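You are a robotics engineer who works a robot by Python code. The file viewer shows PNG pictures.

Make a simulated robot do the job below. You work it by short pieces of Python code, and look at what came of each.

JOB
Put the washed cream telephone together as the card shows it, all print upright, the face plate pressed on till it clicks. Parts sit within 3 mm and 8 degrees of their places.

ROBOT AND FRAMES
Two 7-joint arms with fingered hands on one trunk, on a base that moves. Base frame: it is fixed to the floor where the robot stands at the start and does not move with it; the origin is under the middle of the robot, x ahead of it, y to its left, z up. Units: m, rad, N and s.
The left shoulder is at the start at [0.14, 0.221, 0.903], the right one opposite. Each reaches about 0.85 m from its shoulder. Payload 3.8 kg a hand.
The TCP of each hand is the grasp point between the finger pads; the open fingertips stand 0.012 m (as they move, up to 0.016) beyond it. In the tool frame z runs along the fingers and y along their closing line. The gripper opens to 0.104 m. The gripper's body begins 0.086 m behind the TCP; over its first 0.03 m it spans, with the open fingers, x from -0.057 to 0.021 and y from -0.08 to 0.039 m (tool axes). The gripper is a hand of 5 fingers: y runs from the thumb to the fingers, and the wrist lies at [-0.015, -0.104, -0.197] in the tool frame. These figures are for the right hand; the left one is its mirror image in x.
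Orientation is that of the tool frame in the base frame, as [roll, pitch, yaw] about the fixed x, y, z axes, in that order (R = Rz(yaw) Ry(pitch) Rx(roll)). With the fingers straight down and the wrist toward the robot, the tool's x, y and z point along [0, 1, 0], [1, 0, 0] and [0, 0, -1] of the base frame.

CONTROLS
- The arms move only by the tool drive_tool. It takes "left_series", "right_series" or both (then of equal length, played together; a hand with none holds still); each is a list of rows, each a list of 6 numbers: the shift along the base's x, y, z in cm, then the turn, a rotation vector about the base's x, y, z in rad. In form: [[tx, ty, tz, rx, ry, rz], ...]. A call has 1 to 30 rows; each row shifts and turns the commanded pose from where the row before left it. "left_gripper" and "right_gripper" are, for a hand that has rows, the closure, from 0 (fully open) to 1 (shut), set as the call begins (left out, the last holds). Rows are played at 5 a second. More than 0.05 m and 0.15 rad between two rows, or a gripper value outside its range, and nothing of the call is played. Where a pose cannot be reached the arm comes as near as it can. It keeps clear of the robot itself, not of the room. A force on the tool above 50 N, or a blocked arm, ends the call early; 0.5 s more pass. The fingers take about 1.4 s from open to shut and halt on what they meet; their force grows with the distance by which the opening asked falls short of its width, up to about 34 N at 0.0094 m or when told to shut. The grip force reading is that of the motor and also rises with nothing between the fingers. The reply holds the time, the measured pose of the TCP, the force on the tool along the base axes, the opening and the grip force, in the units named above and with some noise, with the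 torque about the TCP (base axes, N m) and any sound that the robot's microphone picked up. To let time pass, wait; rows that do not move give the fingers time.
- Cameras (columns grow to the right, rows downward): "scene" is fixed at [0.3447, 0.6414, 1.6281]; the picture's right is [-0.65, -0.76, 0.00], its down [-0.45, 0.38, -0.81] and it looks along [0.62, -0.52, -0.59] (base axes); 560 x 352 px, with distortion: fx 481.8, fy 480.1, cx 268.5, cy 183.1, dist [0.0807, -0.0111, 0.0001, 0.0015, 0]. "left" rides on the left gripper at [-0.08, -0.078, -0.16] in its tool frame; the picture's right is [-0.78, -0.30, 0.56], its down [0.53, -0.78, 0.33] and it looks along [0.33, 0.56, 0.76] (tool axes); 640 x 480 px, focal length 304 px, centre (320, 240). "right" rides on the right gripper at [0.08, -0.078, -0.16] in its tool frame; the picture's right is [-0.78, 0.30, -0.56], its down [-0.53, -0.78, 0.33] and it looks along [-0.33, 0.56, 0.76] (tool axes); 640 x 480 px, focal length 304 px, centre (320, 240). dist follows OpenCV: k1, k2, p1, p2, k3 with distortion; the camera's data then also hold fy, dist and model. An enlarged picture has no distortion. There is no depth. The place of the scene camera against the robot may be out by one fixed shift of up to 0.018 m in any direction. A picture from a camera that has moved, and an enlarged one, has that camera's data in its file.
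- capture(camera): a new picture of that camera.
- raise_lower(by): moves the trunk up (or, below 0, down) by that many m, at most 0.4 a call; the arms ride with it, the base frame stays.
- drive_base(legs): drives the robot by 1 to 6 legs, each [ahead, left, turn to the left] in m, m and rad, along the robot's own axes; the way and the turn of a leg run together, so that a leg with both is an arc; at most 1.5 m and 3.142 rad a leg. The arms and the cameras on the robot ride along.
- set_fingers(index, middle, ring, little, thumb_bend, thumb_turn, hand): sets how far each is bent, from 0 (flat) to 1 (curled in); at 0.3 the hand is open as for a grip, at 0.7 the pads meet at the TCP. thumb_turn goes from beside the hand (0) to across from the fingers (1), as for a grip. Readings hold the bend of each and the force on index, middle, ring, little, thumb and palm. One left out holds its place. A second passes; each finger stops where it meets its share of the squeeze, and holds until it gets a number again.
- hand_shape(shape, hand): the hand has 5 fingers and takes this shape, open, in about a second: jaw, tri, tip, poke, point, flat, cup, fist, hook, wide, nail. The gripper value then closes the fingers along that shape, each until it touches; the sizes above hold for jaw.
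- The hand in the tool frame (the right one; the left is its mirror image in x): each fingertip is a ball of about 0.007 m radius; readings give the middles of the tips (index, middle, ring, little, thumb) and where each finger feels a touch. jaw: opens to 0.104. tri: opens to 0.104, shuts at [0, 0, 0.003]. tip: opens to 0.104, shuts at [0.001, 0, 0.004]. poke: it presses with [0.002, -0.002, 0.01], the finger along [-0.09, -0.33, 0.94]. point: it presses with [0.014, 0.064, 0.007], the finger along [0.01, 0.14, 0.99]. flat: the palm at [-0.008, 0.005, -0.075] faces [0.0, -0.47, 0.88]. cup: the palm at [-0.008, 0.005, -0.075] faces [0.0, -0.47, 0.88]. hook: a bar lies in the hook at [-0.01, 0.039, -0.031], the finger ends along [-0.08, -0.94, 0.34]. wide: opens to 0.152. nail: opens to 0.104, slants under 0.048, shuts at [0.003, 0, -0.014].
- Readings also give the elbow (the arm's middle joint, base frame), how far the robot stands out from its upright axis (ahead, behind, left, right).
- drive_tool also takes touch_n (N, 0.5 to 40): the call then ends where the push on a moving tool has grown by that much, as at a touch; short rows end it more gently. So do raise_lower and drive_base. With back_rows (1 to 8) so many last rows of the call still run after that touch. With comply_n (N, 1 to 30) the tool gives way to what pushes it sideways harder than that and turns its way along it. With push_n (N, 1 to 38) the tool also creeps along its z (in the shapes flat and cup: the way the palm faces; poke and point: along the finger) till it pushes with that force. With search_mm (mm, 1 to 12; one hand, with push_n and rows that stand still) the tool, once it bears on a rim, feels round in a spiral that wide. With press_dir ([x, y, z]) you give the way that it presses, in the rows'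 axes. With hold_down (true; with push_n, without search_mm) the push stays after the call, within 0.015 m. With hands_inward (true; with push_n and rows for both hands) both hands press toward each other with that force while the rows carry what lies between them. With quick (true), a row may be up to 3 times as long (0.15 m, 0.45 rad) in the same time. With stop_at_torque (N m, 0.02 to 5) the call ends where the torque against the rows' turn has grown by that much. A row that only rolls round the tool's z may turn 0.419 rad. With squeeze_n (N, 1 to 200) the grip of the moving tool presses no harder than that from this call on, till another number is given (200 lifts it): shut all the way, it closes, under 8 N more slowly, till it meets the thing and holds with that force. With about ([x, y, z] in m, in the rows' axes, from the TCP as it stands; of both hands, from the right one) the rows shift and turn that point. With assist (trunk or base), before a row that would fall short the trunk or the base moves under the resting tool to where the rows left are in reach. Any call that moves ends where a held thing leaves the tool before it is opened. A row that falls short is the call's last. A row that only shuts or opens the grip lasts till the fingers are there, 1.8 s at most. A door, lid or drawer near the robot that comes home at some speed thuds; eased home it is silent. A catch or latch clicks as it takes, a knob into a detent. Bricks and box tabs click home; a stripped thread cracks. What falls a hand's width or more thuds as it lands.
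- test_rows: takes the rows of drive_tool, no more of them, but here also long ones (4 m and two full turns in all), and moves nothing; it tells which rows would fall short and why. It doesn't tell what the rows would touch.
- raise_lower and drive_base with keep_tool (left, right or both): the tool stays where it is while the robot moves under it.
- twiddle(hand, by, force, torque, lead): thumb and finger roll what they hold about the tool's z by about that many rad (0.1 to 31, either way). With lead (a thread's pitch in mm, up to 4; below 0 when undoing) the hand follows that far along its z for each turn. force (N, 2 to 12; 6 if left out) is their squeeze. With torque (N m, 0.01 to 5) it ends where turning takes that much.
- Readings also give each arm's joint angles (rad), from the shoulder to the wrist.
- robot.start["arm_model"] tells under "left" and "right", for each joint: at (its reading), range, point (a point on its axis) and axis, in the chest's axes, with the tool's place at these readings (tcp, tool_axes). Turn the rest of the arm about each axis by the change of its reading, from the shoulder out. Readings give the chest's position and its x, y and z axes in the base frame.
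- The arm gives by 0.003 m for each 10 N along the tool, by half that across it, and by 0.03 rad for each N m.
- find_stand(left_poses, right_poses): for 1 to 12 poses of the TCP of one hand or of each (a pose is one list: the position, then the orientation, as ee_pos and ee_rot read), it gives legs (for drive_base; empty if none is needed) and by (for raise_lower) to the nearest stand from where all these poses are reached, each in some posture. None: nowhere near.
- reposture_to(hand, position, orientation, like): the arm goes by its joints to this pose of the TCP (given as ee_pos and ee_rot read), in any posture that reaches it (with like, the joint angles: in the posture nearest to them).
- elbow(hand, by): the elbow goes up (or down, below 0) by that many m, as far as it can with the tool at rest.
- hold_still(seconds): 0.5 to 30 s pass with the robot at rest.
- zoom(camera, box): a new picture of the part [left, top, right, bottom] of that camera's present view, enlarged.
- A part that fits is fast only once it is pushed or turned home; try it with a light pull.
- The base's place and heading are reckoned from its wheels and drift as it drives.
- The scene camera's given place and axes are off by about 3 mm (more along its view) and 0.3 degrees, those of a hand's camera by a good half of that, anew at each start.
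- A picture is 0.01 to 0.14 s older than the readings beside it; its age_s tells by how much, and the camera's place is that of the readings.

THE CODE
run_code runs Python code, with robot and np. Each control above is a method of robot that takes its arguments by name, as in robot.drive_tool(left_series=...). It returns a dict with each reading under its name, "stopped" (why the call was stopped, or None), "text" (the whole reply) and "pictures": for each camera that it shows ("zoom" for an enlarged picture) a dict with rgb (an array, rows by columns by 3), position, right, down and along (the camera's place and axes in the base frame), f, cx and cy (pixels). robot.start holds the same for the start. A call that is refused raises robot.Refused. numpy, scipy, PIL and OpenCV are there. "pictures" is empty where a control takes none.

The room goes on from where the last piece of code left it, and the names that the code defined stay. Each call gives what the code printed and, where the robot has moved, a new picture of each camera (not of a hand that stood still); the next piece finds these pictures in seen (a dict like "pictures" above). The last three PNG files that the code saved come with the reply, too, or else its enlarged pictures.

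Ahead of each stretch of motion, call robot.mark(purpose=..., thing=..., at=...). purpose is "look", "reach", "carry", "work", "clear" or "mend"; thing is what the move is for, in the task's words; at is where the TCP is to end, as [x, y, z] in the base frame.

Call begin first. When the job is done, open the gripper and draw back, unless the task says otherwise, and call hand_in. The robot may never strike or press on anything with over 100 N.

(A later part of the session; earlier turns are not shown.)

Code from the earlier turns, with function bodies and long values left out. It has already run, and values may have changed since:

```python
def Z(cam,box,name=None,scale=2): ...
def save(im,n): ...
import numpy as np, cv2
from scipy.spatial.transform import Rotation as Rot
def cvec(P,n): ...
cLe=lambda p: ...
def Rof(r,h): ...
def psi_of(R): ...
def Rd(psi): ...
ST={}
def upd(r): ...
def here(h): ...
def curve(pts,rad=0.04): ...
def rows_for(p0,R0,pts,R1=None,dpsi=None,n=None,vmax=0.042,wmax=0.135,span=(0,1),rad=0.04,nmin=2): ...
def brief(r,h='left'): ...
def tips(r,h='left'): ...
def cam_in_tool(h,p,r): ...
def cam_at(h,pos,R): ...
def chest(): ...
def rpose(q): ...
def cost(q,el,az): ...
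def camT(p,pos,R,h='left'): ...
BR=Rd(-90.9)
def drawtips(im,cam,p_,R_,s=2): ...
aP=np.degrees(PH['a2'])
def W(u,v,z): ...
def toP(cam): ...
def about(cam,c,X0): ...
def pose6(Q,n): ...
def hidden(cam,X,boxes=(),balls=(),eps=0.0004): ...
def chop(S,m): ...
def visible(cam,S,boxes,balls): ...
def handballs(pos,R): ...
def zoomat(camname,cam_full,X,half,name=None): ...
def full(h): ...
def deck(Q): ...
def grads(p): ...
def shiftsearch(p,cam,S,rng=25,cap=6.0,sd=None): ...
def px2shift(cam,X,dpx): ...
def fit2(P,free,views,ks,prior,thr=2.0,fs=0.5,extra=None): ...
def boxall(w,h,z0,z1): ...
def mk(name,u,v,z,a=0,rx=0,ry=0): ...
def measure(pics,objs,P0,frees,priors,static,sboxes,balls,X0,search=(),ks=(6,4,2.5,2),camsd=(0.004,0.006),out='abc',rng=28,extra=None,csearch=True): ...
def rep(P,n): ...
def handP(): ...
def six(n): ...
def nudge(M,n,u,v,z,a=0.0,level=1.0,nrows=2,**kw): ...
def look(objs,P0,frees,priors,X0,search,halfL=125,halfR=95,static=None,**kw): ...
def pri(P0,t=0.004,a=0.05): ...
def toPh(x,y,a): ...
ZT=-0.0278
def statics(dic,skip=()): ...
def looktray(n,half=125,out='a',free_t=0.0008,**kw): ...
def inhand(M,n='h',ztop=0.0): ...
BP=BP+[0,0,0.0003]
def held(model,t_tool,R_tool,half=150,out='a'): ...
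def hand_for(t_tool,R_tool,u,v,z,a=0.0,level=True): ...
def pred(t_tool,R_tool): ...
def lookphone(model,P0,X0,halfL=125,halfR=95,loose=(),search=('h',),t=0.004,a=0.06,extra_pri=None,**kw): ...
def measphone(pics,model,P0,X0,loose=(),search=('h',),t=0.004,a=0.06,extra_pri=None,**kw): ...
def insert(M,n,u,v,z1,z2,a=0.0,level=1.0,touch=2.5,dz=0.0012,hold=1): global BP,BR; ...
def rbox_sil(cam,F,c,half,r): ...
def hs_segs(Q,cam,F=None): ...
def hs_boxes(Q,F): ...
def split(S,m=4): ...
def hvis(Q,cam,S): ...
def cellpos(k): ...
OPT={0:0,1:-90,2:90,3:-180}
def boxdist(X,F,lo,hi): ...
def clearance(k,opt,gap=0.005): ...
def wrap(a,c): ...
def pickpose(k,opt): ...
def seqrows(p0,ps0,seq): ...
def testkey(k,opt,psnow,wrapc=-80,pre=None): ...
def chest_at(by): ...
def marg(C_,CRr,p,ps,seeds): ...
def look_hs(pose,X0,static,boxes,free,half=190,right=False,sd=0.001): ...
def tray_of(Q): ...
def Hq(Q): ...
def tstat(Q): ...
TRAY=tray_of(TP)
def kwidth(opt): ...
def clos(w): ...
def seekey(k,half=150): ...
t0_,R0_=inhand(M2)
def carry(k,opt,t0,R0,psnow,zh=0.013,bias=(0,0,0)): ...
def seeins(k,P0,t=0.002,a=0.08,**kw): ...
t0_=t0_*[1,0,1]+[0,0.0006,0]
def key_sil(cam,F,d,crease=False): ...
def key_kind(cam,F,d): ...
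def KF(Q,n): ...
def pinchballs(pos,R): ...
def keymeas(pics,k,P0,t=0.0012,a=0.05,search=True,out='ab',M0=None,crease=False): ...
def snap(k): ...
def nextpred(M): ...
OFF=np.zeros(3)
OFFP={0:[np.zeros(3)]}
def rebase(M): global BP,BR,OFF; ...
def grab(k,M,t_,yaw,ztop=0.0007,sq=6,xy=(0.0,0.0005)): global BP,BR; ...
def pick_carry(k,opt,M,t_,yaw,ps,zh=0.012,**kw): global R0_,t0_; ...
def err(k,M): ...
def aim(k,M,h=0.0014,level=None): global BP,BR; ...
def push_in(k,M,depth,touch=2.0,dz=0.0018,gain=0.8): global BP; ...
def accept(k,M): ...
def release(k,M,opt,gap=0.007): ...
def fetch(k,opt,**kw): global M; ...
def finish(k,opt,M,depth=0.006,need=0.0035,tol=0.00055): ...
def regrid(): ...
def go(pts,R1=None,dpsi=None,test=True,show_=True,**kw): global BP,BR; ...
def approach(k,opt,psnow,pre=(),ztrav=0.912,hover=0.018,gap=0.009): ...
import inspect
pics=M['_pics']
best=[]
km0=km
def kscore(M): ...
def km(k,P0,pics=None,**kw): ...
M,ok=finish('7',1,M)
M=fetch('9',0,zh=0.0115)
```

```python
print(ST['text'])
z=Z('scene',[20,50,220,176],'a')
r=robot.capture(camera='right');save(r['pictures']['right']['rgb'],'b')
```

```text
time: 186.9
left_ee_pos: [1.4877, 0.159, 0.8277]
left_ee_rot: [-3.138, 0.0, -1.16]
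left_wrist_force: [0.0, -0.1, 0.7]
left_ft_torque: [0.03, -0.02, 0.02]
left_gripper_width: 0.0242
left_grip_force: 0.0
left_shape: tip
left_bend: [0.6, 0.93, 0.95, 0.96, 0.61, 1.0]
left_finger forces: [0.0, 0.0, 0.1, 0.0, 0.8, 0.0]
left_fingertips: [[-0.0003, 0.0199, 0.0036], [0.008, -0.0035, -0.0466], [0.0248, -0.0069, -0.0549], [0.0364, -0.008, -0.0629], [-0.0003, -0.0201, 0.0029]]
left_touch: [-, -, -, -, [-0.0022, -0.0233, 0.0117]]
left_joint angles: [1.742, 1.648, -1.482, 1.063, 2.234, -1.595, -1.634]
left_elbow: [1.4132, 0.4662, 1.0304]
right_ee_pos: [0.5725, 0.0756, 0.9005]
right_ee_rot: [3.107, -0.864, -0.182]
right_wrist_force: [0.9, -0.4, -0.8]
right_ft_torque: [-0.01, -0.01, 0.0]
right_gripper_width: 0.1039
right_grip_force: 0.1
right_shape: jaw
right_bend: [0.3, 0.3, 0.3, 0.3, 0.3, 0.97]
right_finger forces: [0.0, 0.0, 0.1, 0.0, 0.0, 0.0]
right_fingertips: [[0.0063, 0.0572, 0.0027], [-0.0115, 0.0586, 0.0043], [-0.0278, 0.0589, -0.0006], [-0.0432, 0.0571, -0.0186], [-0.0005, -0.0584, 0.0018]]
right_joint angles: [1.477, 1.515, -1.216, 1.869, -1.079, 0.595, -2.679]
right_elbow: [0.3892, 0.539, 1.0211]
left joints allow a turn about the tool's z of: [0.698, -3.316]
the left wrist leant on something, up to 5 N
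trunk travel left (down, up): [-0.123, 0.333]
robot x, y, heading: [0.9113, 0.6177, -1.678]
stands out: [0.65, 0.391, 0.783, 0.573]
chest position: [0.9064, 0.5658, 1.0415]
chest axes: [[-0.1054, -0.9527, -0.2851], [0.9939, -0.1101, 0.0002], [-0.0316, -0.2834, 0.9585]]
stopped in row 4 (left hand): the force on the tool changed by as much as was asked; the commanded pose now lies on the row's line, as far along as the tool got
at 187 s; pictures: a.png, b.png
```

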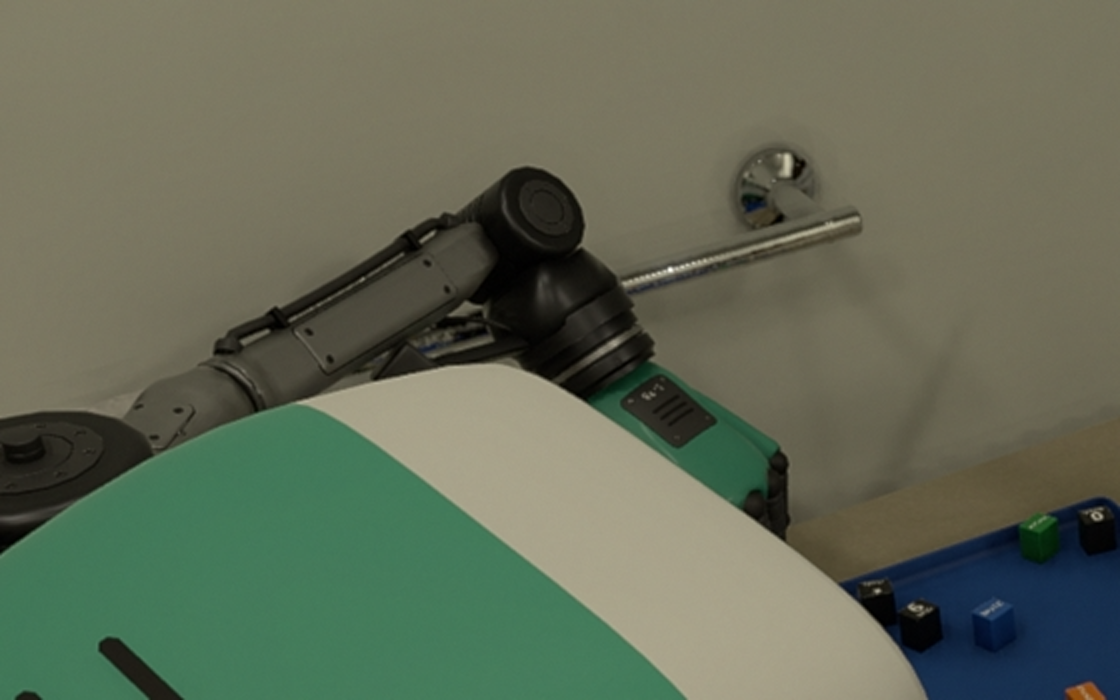

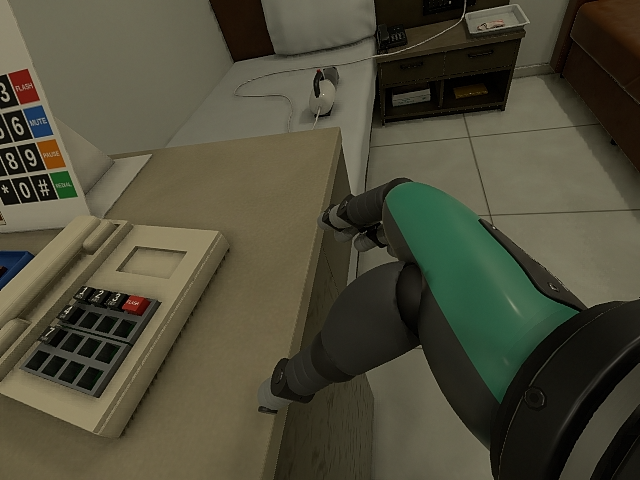

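```python
def ray_(c,x,y):
    d=np.array(c['along'])+np.array(c['right'])*(x-c['cx'])/c['f']+np.array(c['down'])*(y-c['cy'])/c['f'];return np.array(c['position']),d
print(z['rgb'].shape,z['position'])
zt=W(0,0,ZT)[2]-0.003
for x,y in [(800,527),(1110,428)]:
    o,d=ray_(z,x,y);print('table end',o+d*(zt-o[2])/d[2])
for xw in (1.62,1.66,1.7,1.75):
    o,d=ray_(z,775,188);a=o+d*(xw-o[0])/d[0]
    o,d=ray_(z,858,220);b=o+d*(a[2]-o[2])/d[2]
    o,d=ray_(z,630,285);c=o+d*(a[2]-o[2])/d[2]
    print(xw,a.round(3),b.round(3),c.round(3))
p,R=here('left');print('wrist',p+R@[0.015,-0.104,-0.197],'cam',p+R@[-0.08,-0.078,-0.16],'thumb touch',p+R@[-0.0022,-0.0233,0.0117])
print(W(0,0,ZT),BP,psi_of(BR))
for k in ['k9','k*','kREDIAL','k0','k6','kMUTE','k8','k#','kPAUSE','k5','disp']:
    o=TRAY[k];print(k,W(o['u'],o['v'],ZT).round(4),round(aP+np.degrees(o['a'])))
M=looktray('k9',150,out='c')
```

```text
(350, 560, 3) [0.3447 0.6416 1.6281]
table end [ 0.9606 -0.0163  0.8031]
table end [ 0.865  -0.3498  0.8031]
1.62 [ 1.62  -0.617  0.668] [ 1.472 -0.641  0.668] [ 1.548 -0.283  0.668]
1.66 [ 1.66  -0.656  0.638] [ 1.508 -0.682  0.638] [ 1.586 -0.312  0.638]
1.7 [ 1.7   -0.696  0.607] [ 1.543 -0.722  0.607] [ 1.624 -0.341  0.607]
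1.75 [ 1.75  -0.745  0.57 ] [ 1.587 -0.772  0.57 ] [ 1.671 -0.377  0.57 ]
wrist [1.5884 0.1865 1.0251] cam [1.5267 0.2633 0.988 ] thumb touch [1.5082 0.1703 0.8161]
[0.8077 0.0738 0.8061] [1.4873 0.157  0.8288] -156.3368885192634
k9 [1.4868 0.1568 0.8061] -157
k* [1.4697 0.0641 0.8061] -200
kREDIAL [ 1.4703 -0.0425  0.8061] 19
k0 [ 1.4565 -0.0724  0.8061] -197
k6 [1.4364 0.0572 0.8061] 15
kMUTE [1.4112 0.0262 0.8061] 15
k8 [1.3091 0.1903 0.8061] -269
k# [1.3191 0.0962 0.8061] -182
kPAUSE [1.3129 0.0334 0.8061] -99
k5 [ 1.2842 -0.0371  0.8061] -49
disp [1.4325 0.1305 0.8061] 7
at 187 s; pictures: c.png
```

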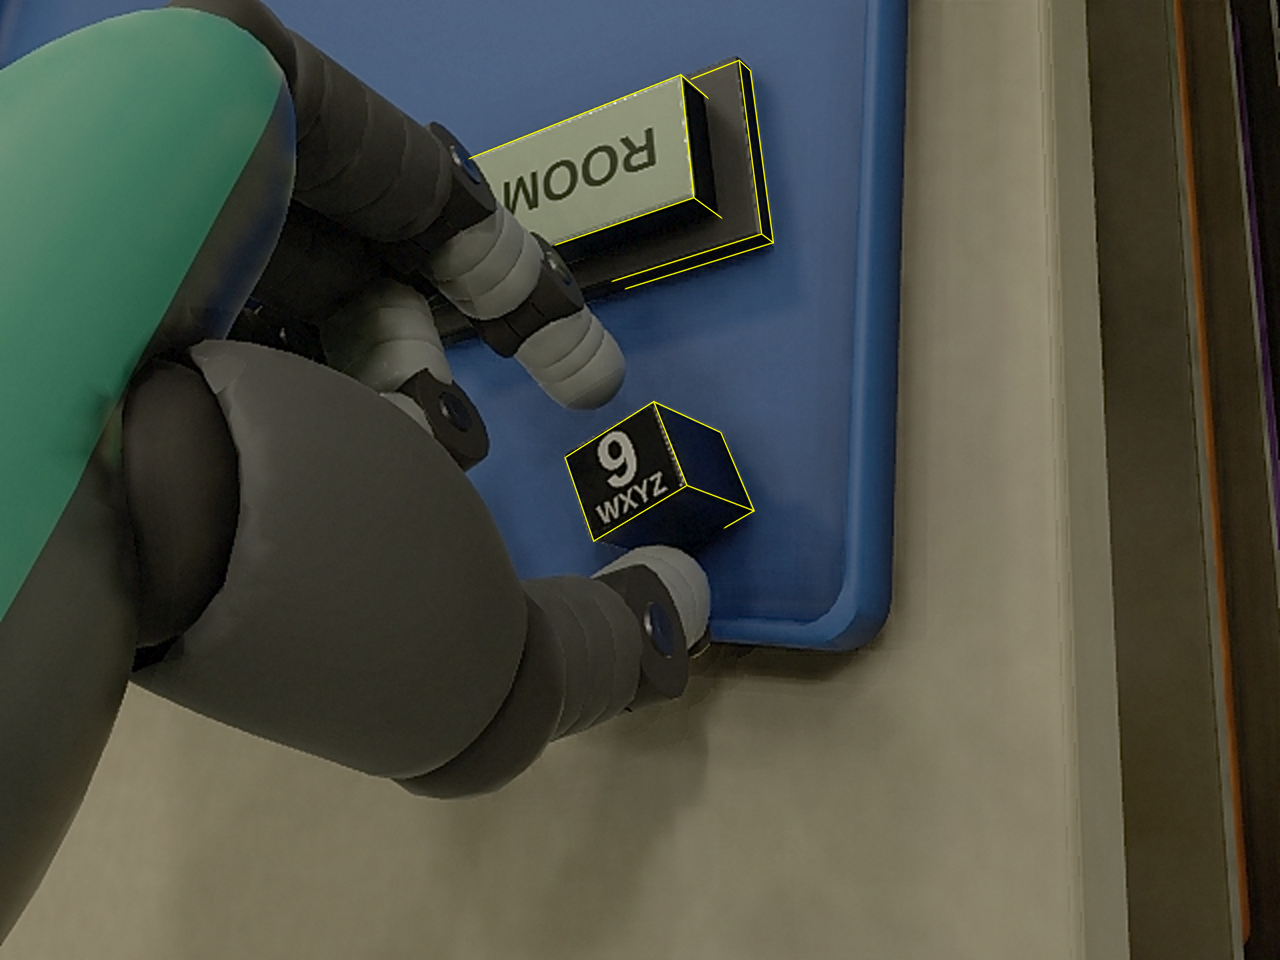

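```python
for x,y in [(800,527),(1110,428)]:
    o,d=ray_(z,x/2,y/2);print('table end',o+d*(zt-o[2])/d[2])
for xw in (1.58,1.6,1.62,1.66,1.7,1.75):
    o,d=ray_(z,775/2,188/2);a=o+d*(xw-o[0])/d[0]
    o,d=ray_(z,858/2,220/2);b=o+d*(a[2]-o[2])/d[2]
    o,d=ray_(z,630/2,285/2);c=o+d*(a[2]-o[2])/d[2]
    print(xw,a.round(3),b.round(3),c.round(3))
t1,_=inhand(M,'h',0.022);print((t1*1e3).round(2),(cvec(M,'cL')*1e3).round(1))
L_=robot.capture(camera='left')['pictures']['left']
save(cv2.resize(L_['rgb'],None,fx=2,fy=2),'b')
```

```text
table end [1.5908 0.0239 0.8031]
table end [ 1.5686 -0.184   0.8031]
1.58 [1.58  0.015 1.018] [1.516 0.002 1.018] [1.525 0.13  1.018]
1.6 [1.6   0.005 1.008] [ 1.535 -0.008  1.008] [1.544 0.122 1.008]
1.62 [ 1.62  -0.006  0.999] [ 1.554 -0.019  0.999] [1.564 0.113 0.999]
1.66 [ 1.66  -0.026  0.979] [ 1.592 -0.04   0.979] [1.602 0.097 0.979]
1.7 [ 1.7   -0.046  0.959] [ 1.63  -0.06   0.959] [1.64  0.08  0.959]
1.75 [ 1.75  -0.072  0.934] [ 1.678 -0.086  0.934] [1.688 0.059 0.934]
[-1.05  0.66  3.4 ] [-0.7  0.6  2.7  0.2 -0.3 -1.3]
at 187 s; pictures: b.png
```

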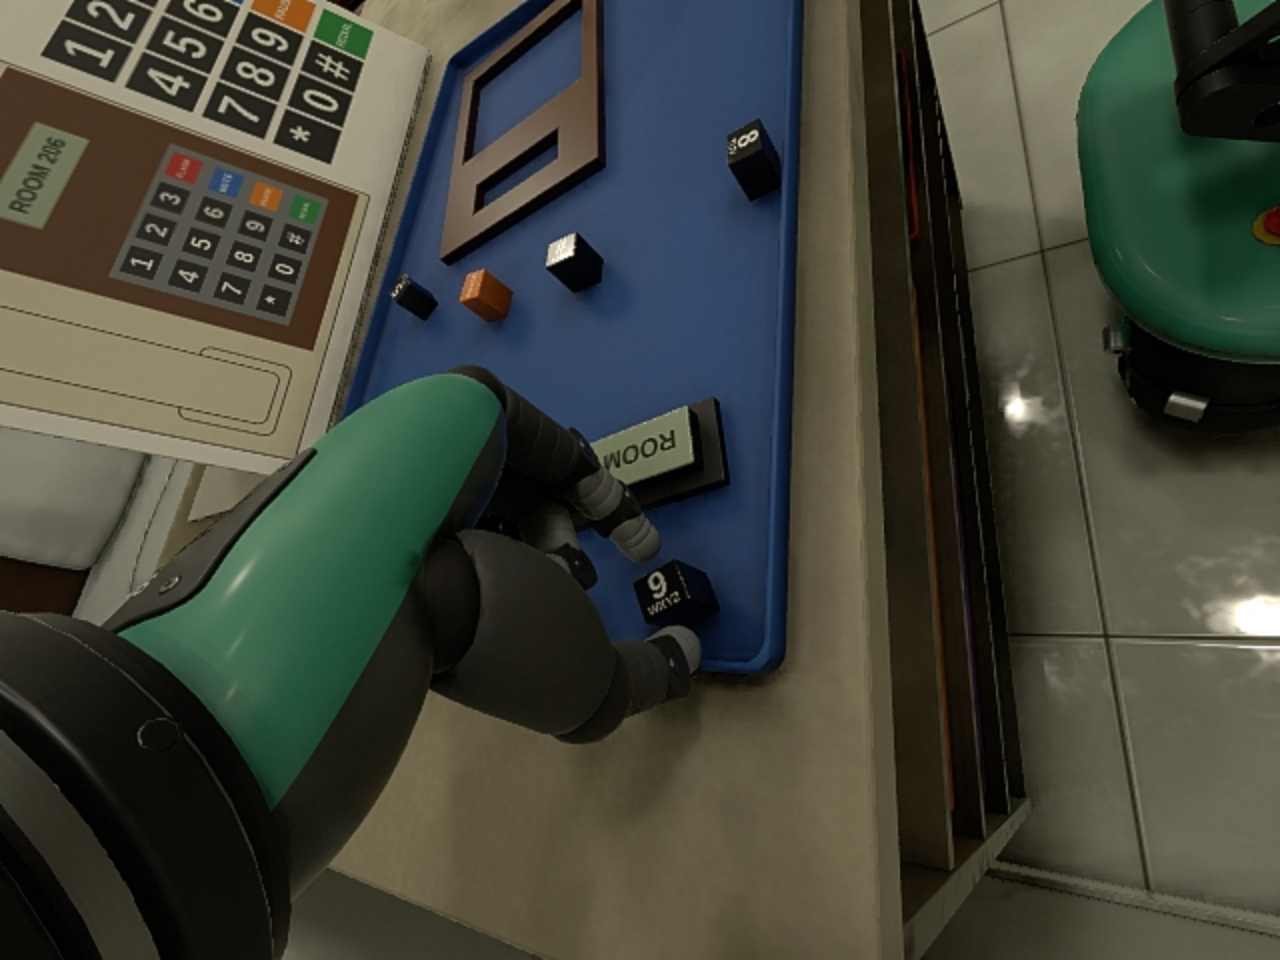

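```python
for x,y in [(1000,866),(1270,893),(1010,885),(1270,915)]:
    o,d=ray_(L_,x/2,y/2);print((x,y),[(o+d*(h-o[2])/d[2]).round(3) for h in (0,0.06,0.1)])
for x,y in [(335,868),(550,955)]:
    o,d=ray_(L_,x/2,y/2);print('table end',(o+d*(zt-o[2])/d[2]).round(3))
z2=Z('left',[440,380,640,480],'a')
```

```text
(1000, 866) [array([ 1.672,  0.15 , -0.   ]), array([1.663, 0.157, 0.06 ]), array([1.658, 0.162, 0.1  ])]
(1270, 893) [array([1.664, 0.398, 0.   ]), array([1.655, 0.39 , 0.06 ]), array([1.65 , 0.384, 0.1  ])]
(1010, 885) [array([1.691, 0.158, 0.   ]), array([1.681, 0.164, 0.06 ]), array([1.675, 0.169, 0.1  ])]
(1270, 915) [array([ 1.684,  0.393, -0.   ]), array([1.674, 0.385, 0.06 ]), array([1.668, 0.38 , 0.1  ])]
table end [ 1.59  -0.021  0.803]
table end [1.597 0.106 0.803]
at 187 s; pictures: a.png
```

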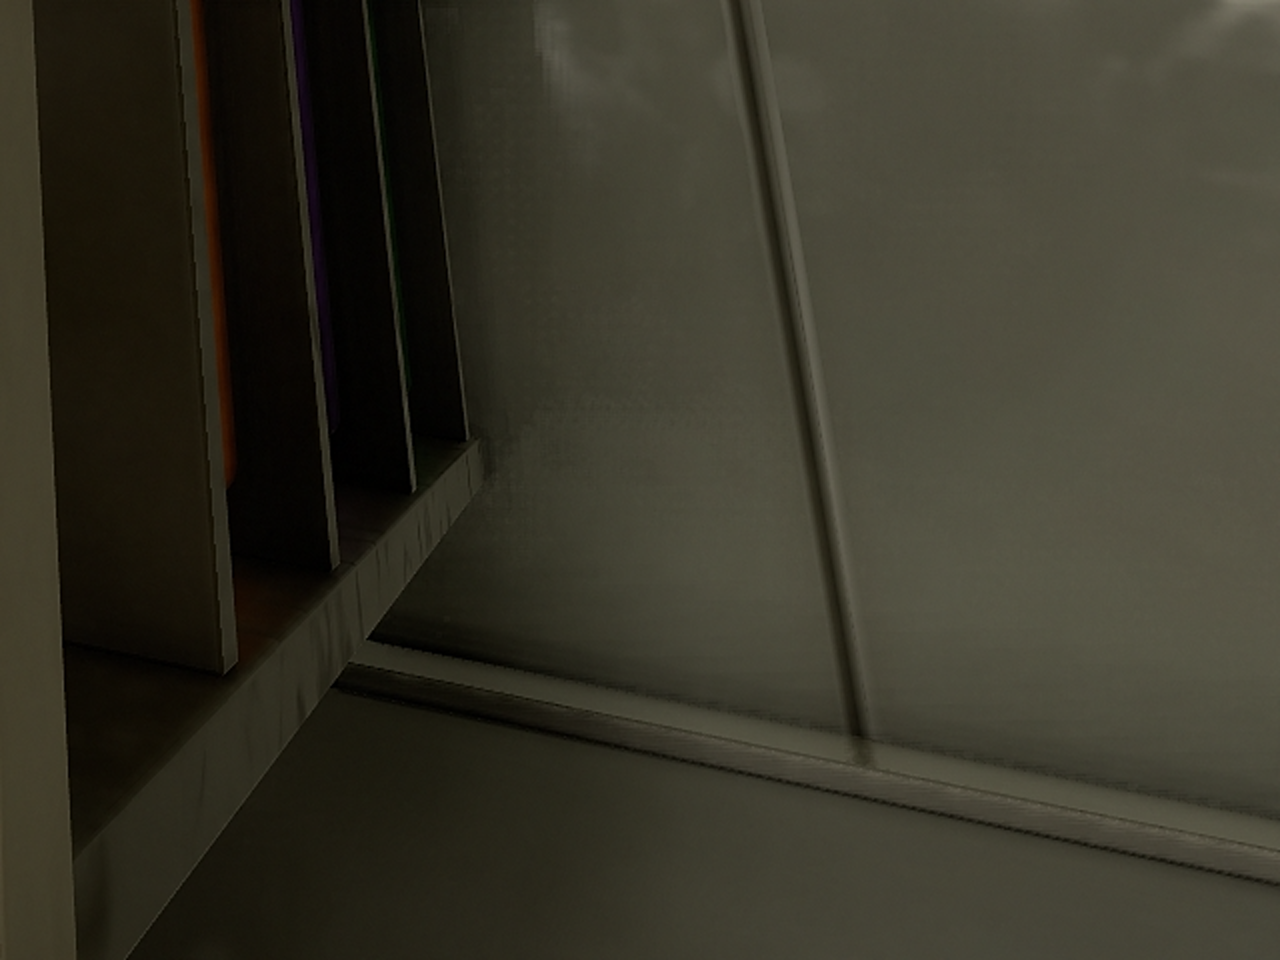

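```python
rebase(M);t1,_=inhand(M,'h',0.022);print(BP,t1)
robot.mark(purpose='mend',thing='key 9',at=[float(x) for x in BP-[0,0,0.003]])
w=BR[:,0]*np.radians(2.5)
d1=BR@np.array([t1[0]*0.8,0.0008,-0.0003]);d2=np.array([0,0,-0.0033])
r=upd(robot.drive_tool(left_series=[list(np.r_[d1*100,w]),[0]*6,list(np.r_[d2*50,0,0,0]),list(np.r_[d2*50,0,0,0])],left_gripper=clos(0.0198),touch_n=2.5))
BP=BP+d1+d2;BR=Rot.from_rotvec(w).as_matrix()@BR
brief(r);tips(r)
M=looktray('k9',150,free_t=0.0004,ks=(5,3,2),rng=12,out='b');t1,R1=inhand(M,'h',0.022);print('before closing',(t1*1e3).round(2),(cvec(M,'cL')*1e3).round(1));print(R1.round(3))
```

```text
[1.4879 0.1563 0.8315] [-0.001   0.0007  0.0034]
t 188.2 stop None pos [1.4865, 0.1591, 0.8264] psi -156.3 tilt [2.3  0.69] F [0.4, -0.3, 1.5] w 0.0195 grip 0.1
  q [1.738, 1.66, -1.471, 1.108, 2.194, -1.573, -1.606] elbow [1.4137, 0.4669, 1.0339] chest [0.9064, 0.5659, 1.0416]
   left_touch : [None, None, None, None, [0.0017, -0.0209, 0.0126]]
   left joints allow a turn about the tool's z of : [0.698, -3.316]
  tips [[0.0003, 0.017, 0.0039], [0.0081, -0.004, -0.0482], [0.0248, -0.0069, -0.0549], [0.0364, -0.008, -0.0629], [0.0004, -0.0184, 0.0031]] bend [0.61, 0.93, 0.95, 0.96, 0.62, 1.0] ff [0.0, 0.1, 0.0, 0.1, 2.2, 0.0]
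before closing [-0.41 -0.43  2.44] [ 0.2  0.9  2.   1.7 -1.3  0.8]
[[-1.     0.     0.001]
 [ 0.     0.999 -0.042]
 [-0.001 -0.042 -0.999]]
at 188 s; pictures: scene, left, b.png
```

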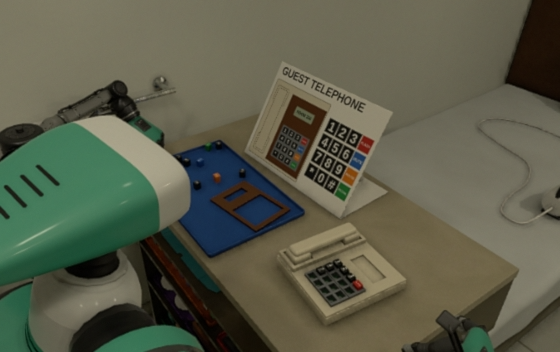

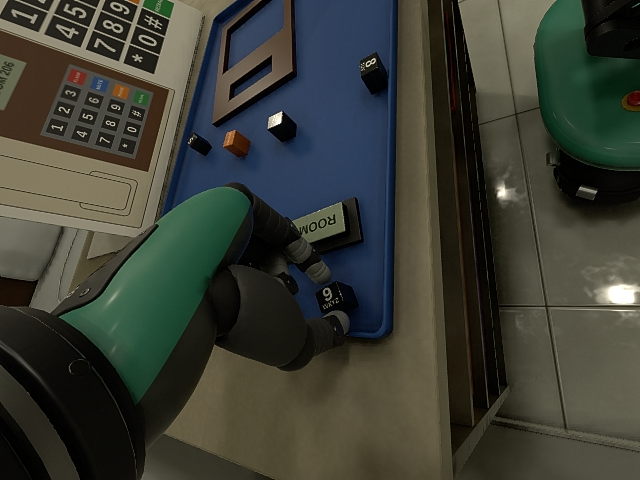

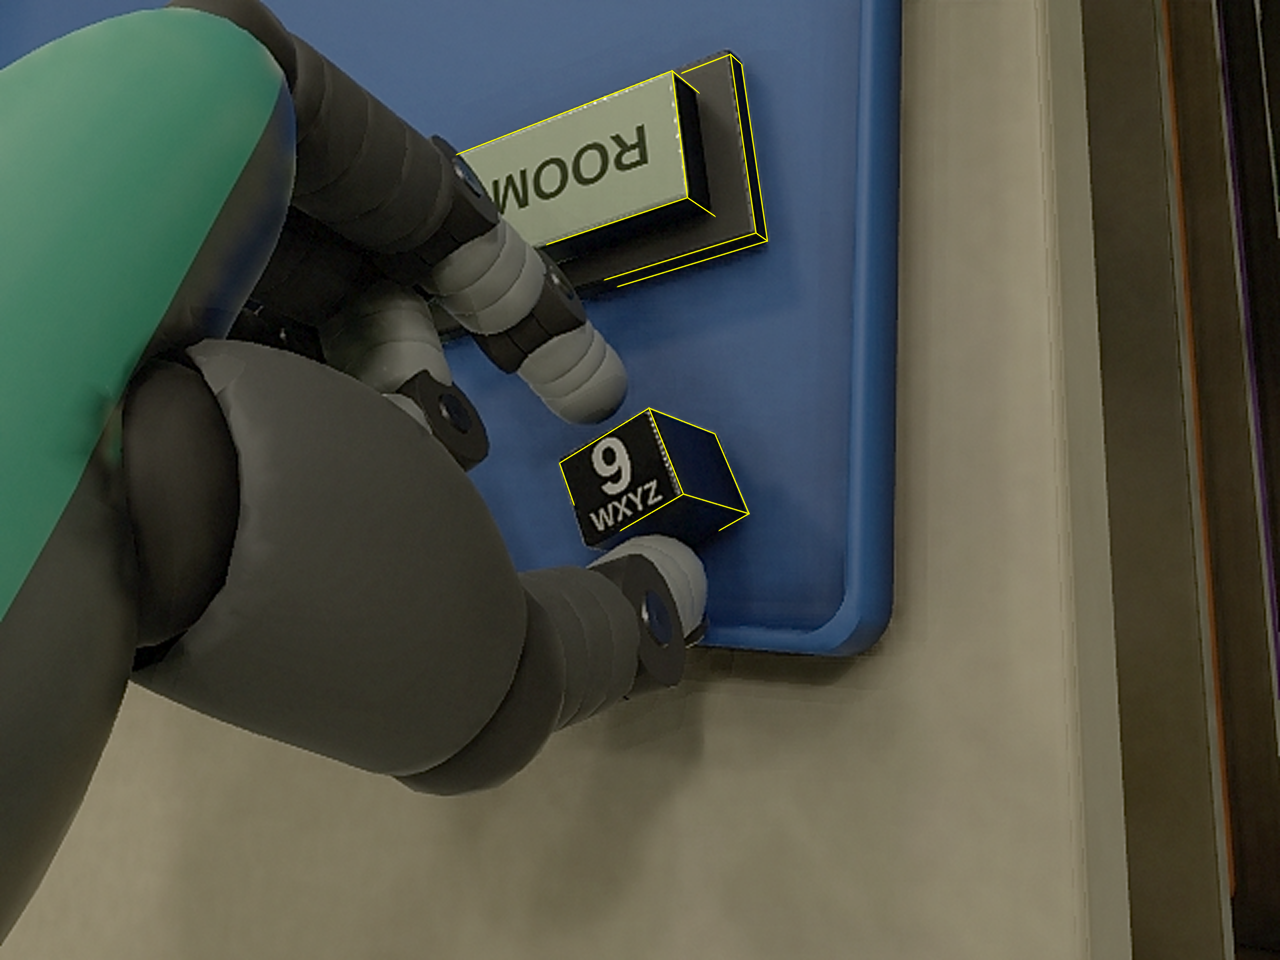

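```python
rebase(M);robot.mark(purpose='reach',thing='key 9',at=[float(x) for x in BP])
r=upd(robot.drive_tool(left_series=[[0,0,0,0,0,0]],left_gripper=1.0,squeeze_n=6));brief(r);tips(r)
M=looktray('k9',150,free_t=0.002,ks=(7,5,3,2),rng=12,out='b');t1,R1=inhand(M,'h',0.022);print('closed',(t1*1e3).round(2),(cvec(M,'cL')*1e3).round(1));print(R1.round(3))
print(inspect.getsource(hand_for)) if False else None
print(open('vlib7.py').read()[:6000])
```

```text
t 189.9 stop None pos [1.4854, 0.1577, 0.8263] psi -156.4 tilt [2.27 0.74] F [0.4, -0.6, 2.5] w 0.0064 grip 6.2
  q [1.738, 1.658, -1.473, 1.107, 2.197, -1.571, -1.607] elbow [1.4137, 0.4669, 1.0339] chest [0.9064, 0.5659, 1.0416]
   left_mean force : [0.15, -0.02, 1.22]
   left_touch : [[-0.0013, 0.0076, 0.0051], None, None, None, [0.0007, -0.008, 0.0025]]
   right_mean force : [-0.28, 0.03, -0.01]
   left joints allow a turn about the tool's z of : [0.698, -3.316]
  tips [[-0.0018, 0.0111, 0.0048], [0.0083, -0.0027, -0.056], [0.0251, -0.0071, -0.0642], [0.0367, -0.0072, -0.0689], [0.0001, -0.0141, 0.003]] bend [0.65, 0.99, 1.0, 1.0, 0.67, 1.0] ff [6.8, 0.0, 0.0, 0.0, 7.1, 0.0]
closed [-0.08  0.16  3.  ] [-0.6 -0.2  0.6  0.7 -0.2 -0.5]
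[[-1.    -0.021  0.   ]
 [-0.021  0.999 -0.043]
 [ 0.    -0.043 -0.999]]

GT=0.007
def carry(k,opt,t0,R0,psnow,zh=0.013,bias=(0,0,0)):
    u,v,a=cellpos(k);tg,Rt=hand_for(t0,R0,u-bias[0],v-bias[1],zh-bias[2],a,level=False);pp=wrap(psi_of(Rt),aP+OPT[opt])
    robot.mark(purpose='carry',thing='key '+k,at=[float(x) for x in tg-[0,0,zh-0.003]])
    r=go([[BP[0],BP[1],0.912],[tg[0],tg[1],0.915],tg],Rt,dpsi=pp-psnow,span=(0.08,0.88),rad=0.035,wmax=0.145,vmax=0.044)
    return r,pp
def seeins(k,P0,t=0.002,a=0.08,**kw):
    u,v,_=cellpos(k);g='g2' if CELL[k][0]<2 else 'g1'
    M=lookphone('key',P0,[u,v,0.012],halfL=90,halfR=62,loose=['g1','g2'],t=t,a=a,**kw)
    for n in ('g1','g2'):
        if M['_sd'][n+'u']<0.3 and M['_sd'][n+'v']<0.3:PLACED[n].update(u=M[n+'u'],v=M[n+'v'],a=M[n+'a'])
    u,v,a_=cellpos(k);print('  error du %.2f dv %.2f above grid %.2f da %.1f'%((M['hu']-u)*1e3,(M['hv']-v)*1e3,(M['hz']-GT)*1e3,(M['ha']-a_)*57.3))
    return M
at 190 s; pictures: scene, left, b.png
```

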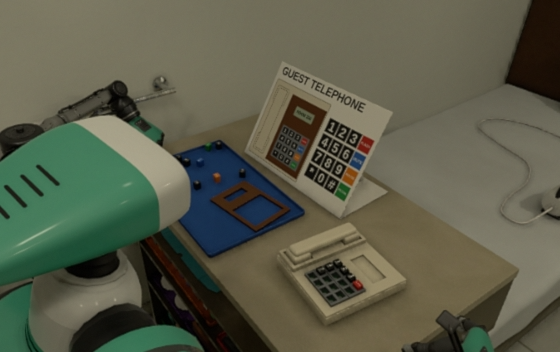

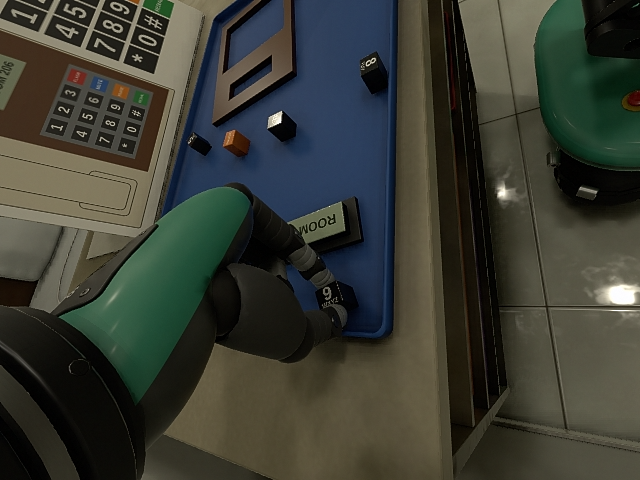

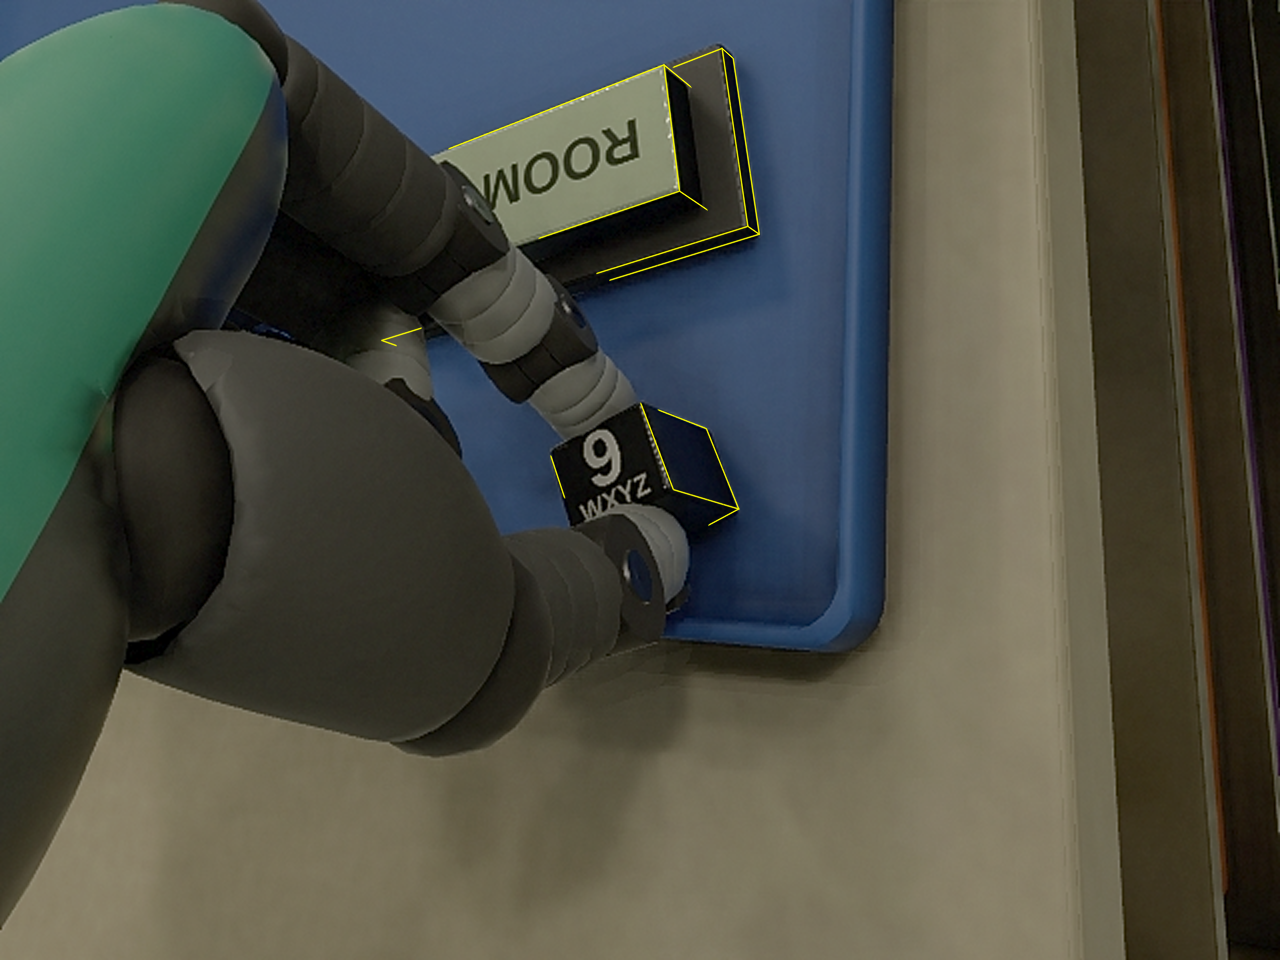

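```python
rebase(M);t0_,R0_=inhand(M);t0_=t0_+[0,0,-0.0003];k='9';opt=0
bias=np.mean(OFFP[opt][-2:],0)-OFF;zh=0.012
u,v,a=cellpos(k);tg,Rt=hand_for(t0_,R0_,u-bias[0],v-bias[1],zh-bias[2],a,level=True);pp=wrap(psi_of(Rt),aP+OPT[opt]);psn=wrap(psi_of(BR),-100)
print(tg,pp,psn,np.degrees(Rt[:2,2]))
robot.mark(purpose='carry',thing='key '+k,at=[float(x) for x in tg-[0,0,zh-0.003]])
r=go([[BP[0]-0.004,BP[1],0.912],[tg[0],tg[1],0.915],tg],Rt,dpsi=pp-psn,span=(0.08,0.88),rad=0.035,wmax=0.145,vmax=0.044)
TRAY.pop('k9');print(r.get('left_touch'),[k_ for k_ in r if 'leant' in k_])
M=km(k,pred(t0_,R0_))
```

```text
[0.7991 0.0864 0.8755] -99.23573077813276 -156.3368885192634 [0.4194 2.4302]
rows 25 t 195.1 None [0.7976, 0.0901, 0.8698] psi -99.2 q [1.864, 0.319, -1.459, 1.777, 1.009, -1.567, 1.377] elbow z 1.0338 {}
[[-0.0006, 0.007, 0.0057], None, None, None, [-0.001, -0.0072, 0.0033]] []
  KEY 9: du 1.04(0.20) dv -2.59(0.15) above grid 8.98(0.14) da -1.1(0.7) rx -2.8 ry -1.1 [(49, 0.55), (49, 0.47)] [(459, 0.35), (578, 0.29)]
   cL [ 1.6 -2.4 -1.9 -3.3 -3.7  0.1] grids [((0.18), (-22.35), (0.02)), ((0.15), (22.78), (0.14))] top in tool [-0.6  0.2  1.8]
 refit:
  KEY 9: du 1.19(0.18) dv -2.89(0.09) above grid 9.45(0.15) da -0.0(0.5) rx -3.4 ry -0.6 [(49, 0.27), (58, 0.33)] [(459, 0.34), (582, 0.3)]
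   cL [ 1.6 -2.4 -1.9 -3.3 -3.8  0.1] grids [((0.18), (-22.35), (0.02)), ((0.15), (22.78), (0.13))] top in tool [-0.9  0.1  1.3]
at 195 s; pictures: scene, left, a.png
```

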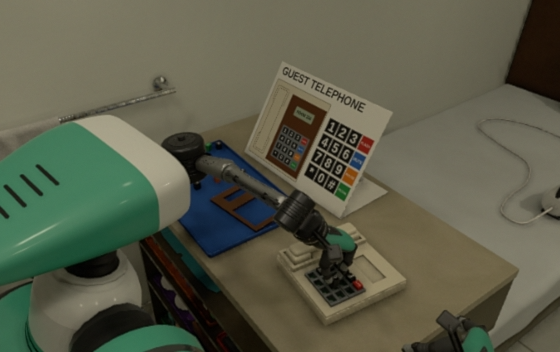

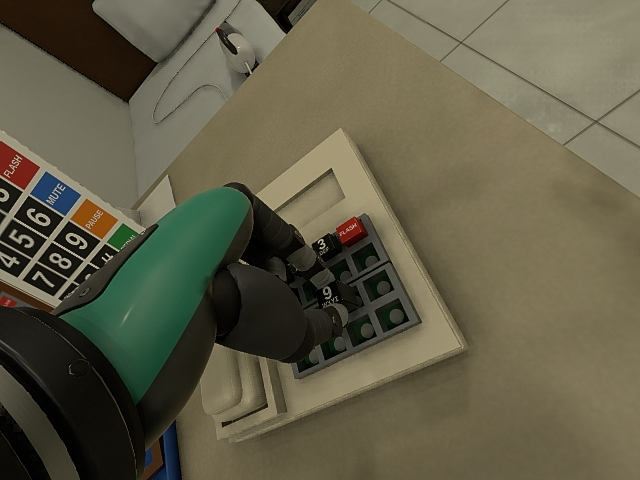

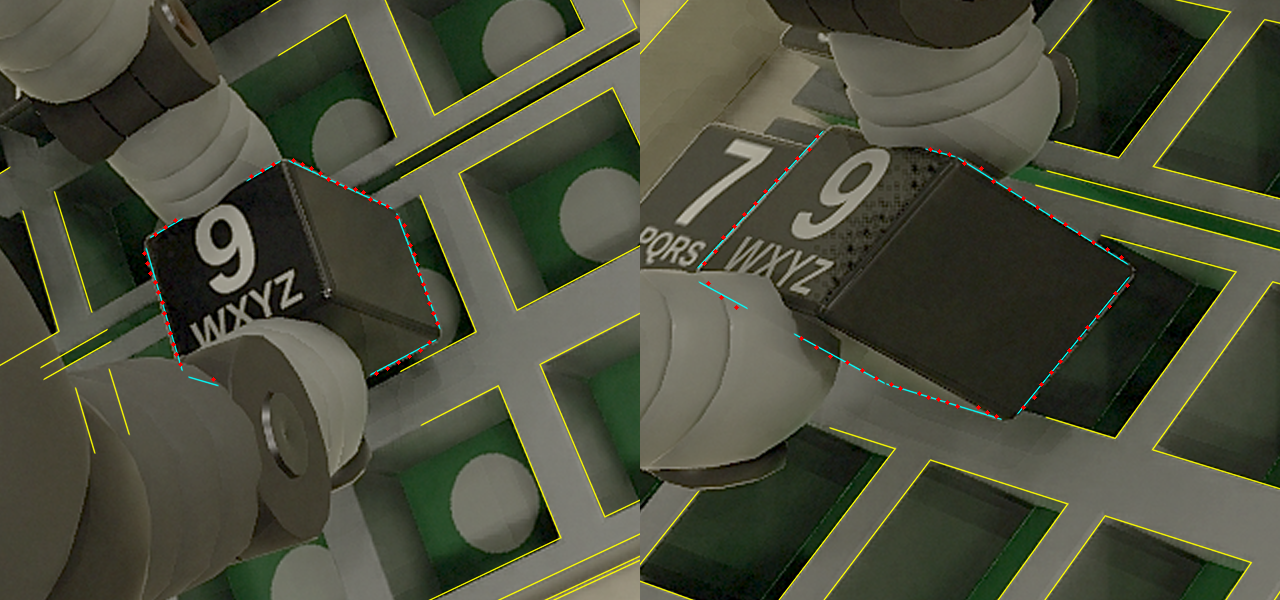

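```python
M=aim('9',M,h=0.002,level=0.9)
M,ok=finish('9',0,M);regrid();print(ok)
```

```text
KEY 9: du -0.60(0.15) dv 0.71(0.08) above grid 1.79(0.15) da -0.2(0.5) rx -0.5 ry 0.1 [(49, 0.23), (59, 0.43)] [(444, 0.26), (540, 0.3)]
   cL [ 0.9 -1.6 -2.3 -2.8 -1.4 -0.9] grids [((0.21), (-22.43), (0.0)), ((0.18), (22.7), (0.15))] top in tool [-1.   0.   1.1]
  KEY 9: du -0.43(0.14) dv 1.03(0.08) above grid 1.30(0.14) da -0.2(0.5) rx -0.4 ry 0.0 [(49, 0.23), (60, 0.31)] [(442, 0.28), (539, 0.29)]
   cL [ 0.4 -0.6 -2.6 -1.7 -0.6 -0.1] grids [((0.2), (-22.42), (0.01)), ((0.17), (22.72), (0.15))] top in tool [-1.   0.1  1.1]
  KEY 9: du 0.05(0.15) dv -0.14(0.08) above grid 0.74(0.15) da -0.3(0.5) rx -0.6 ry -0.1 [(49, 0.4), (58, 0.35)] [(446, 0.27), (538, 0.31)]
   cL [ 0.5 -0.7 -2.8 -2.3 -0.9 -0.2] grids [((0.2), (-22.41), (-0.01)), ((0.17), (22.71), (0.14))] top in tool [-0.9  0.1  1.2]
  push None [-0.2, -0.8, 0.0] [[-0.0014, 0.0068, 0.0045], None, None, None, [-0.0011, -0.0079, 0.0027]]
  KEY 9: du -0.20(0.30) dv -0.78(0.27) above grid -5.88(0.17) da 0.8(0.8) rx -0.5 ry -0.1 [(31, 0.14), (28, 0.17)] [(415, 0.28), (504, 0.39)]
   cL [ 0.2 -1.5 -2.7 -1.5 -0.2  0.3] grids [((0.17), (-22.46), (0.04)), ((0.15), (22.77), (0.15))] top in tool [-1.   0.2  1.2]
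  KEY 9: du 0.29(0.44) dv -0.30(0.26) above grid -12.48(0.21) da 0.7(0.5) rx 0.5 ry 0.1 [(31, 0.3), (36, 0.19)] [(423, 0.29), (544, 0.35)]
   cL [-0.2 -0.3 -0.3 -2.1  2.2  0.9] grids [((0.18), (-22.48), (0.07)), ((0.15), (22.74), (0.15))] top in tool [-1.8  0.5  7.5]
  seated 0.0239 None []
True
at 200 s; pictures: scene, left, a.png
```

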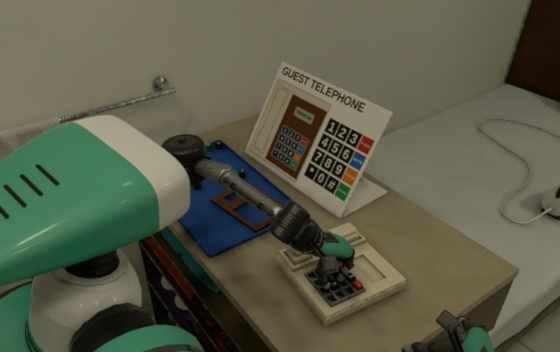

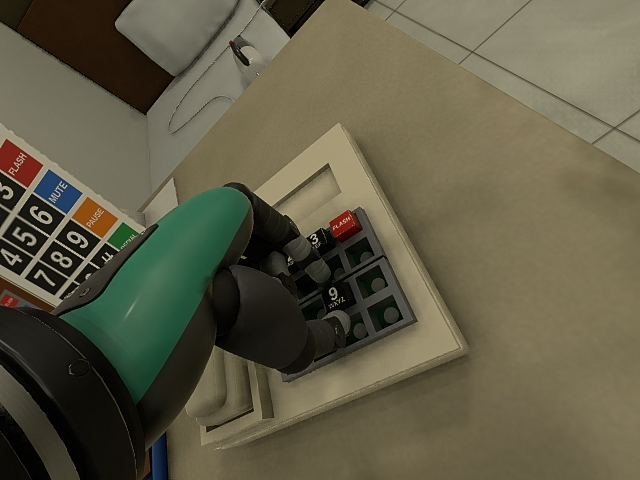

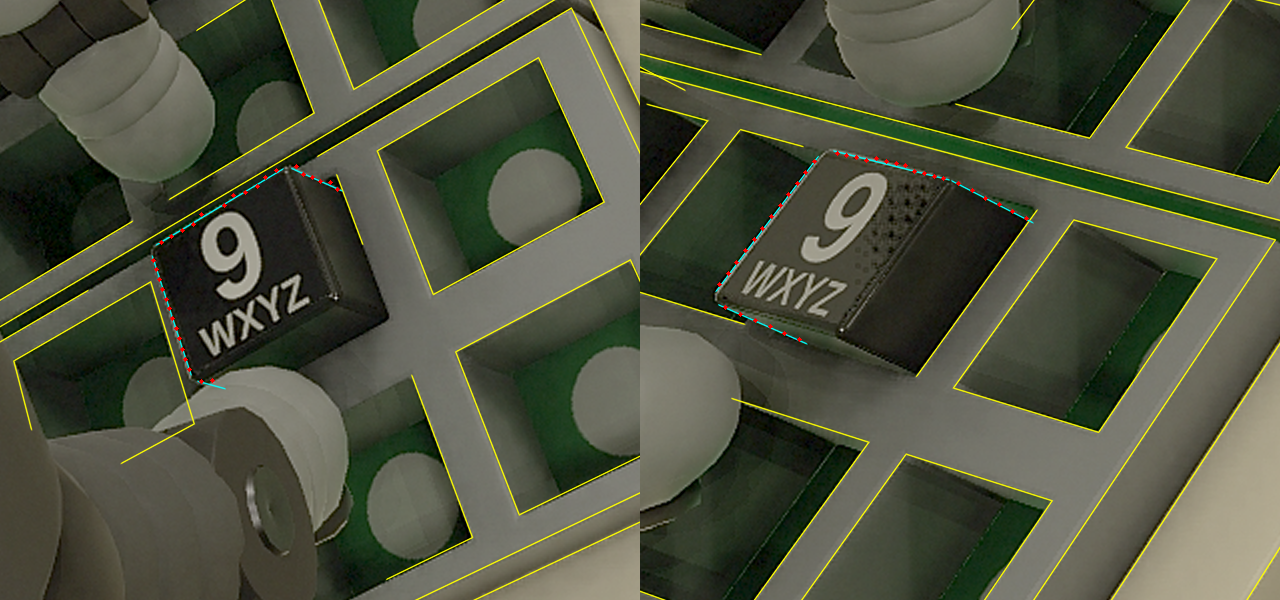

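```python
def hit(c,x,y,h):
    o,d=ray_(c,x,y);return o+d*(h-o[2])/d[2]
L2=dict(L_);L2['position']=np.array(L_['position'])+[0,0,0.004]
off=np.array([1.4868,0.1568,0.8281])-hit(L2,663/2,593/2,0.8281);print(off)
for nm,pts in dict(front=[(797,10),(790,330),(780,640)],end=[(705,667),(760,667)],back=[(452,68),(400,240),(350,410)]).items():
    print(nm,[(hit(L2,x/2,y/2,0.8185)+off)[:2].round(4) for x,y in pts])
z=Z('scene',[150,125,310,225],'a');print(z['rgb'].shape)
```

```text
[-0.0004 -0.0022  0.    ]
front [array([1.2304, 0.2138]), array([1.3957, 0.2009]), array([1.5017, 0.1917])]
end [array([1.5089, 0.1668]), array([1.5093, 0.1851])]
back [array([ 1.054, -0.055]), array([ 1.2194, -0.0713]), array([ 1.3504, -0.0825])]
(350, 560, 3)
at 200 s; pictures: a.png
```

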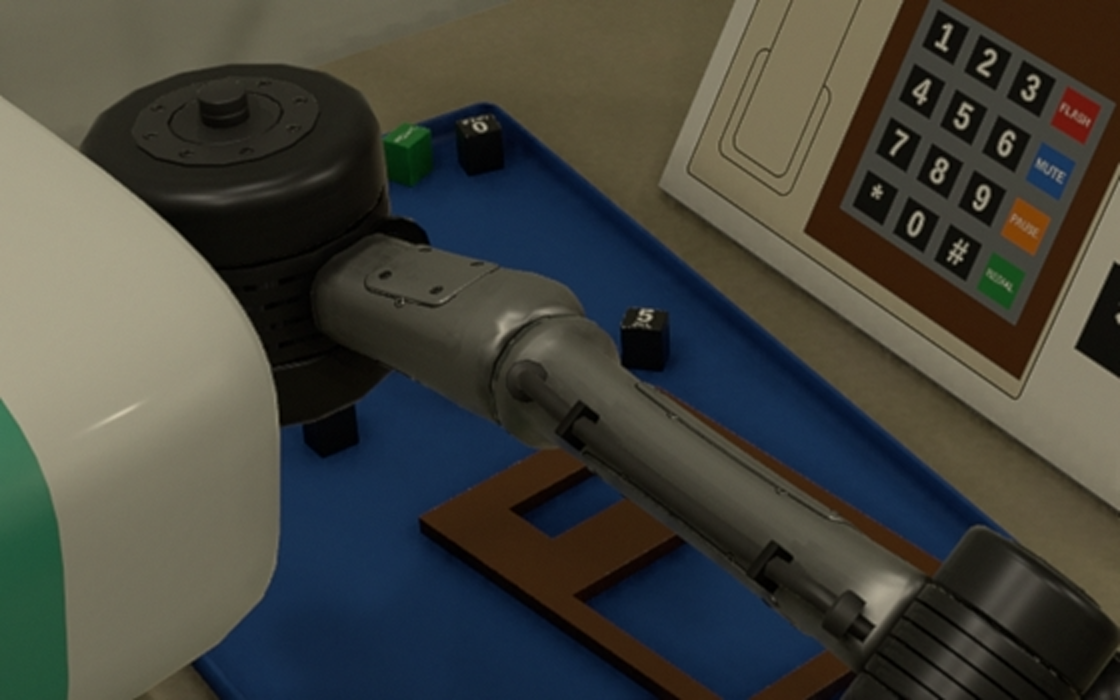

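```python
print(clearance('PAUSE',0),testkey('PAUSE',0,wrap(psi_of(BR),-100)))
M=fetch('PAUSE',0,zh=0.0105)
```

```text
(19.1, 'k#') (-99, 'ok')
rows 19 t 204.1 None [1.3124, 0.0391, 0.8436] psi -99.3 q [1.611, 1.641, -1.306, 1.827, 1.487, -0.944, 0.169] elbow z 1.0362 {}
key top in tool [ 0.5   2.12 16.49] yaw 0.39 vs map 0.02 0.05 -0.64 cL [ 1.7  0.8 -2.1  1.   2.5 -4.2] [(330, 0.33)]
before closing [-0.42 -1.06  1.43] [-0.5  1.6  0.7  1.9  2.1 -0.2]
  grip 0.0111 5.7 [[-0.0005, 0.007, 0.0035], None, None, None, [-0.0003, -0.0081, 0.0027]]
rows 21 t 211.0 None [0.775, 0.0926, 0.8661] psi -100.1 q [1.787, 0.253, -1.412, 1.756, 0.894, -1.604, 1.368] elbow z 1.0162 {}
  bias [ 0.3 -1.3 -0.6] [[-0.0015, 0.0086, 0.0043], None, None, None, [0.0006, -0.0068, 0.0028]]
  KEY PAUSE: du -1.10(0.15) dv -0.55(0.09) above grid 5.14(0.16) da 1.2(0.6) rx -2.1 ry -1.2 [(45, 0.2), (54, 0.37)] [(293, 0.17), (475, 0.38)]
   cL [-0.8 -1.2  1.   1.  -3.9  0.1] grids [((0.21), (-22.44), (-0.01)), ((0.28), (22.81), (0.08))] top in tool [-0.1  1.1  1.7]
at 211 s; pictures: scene, left, b.png, a.png
```

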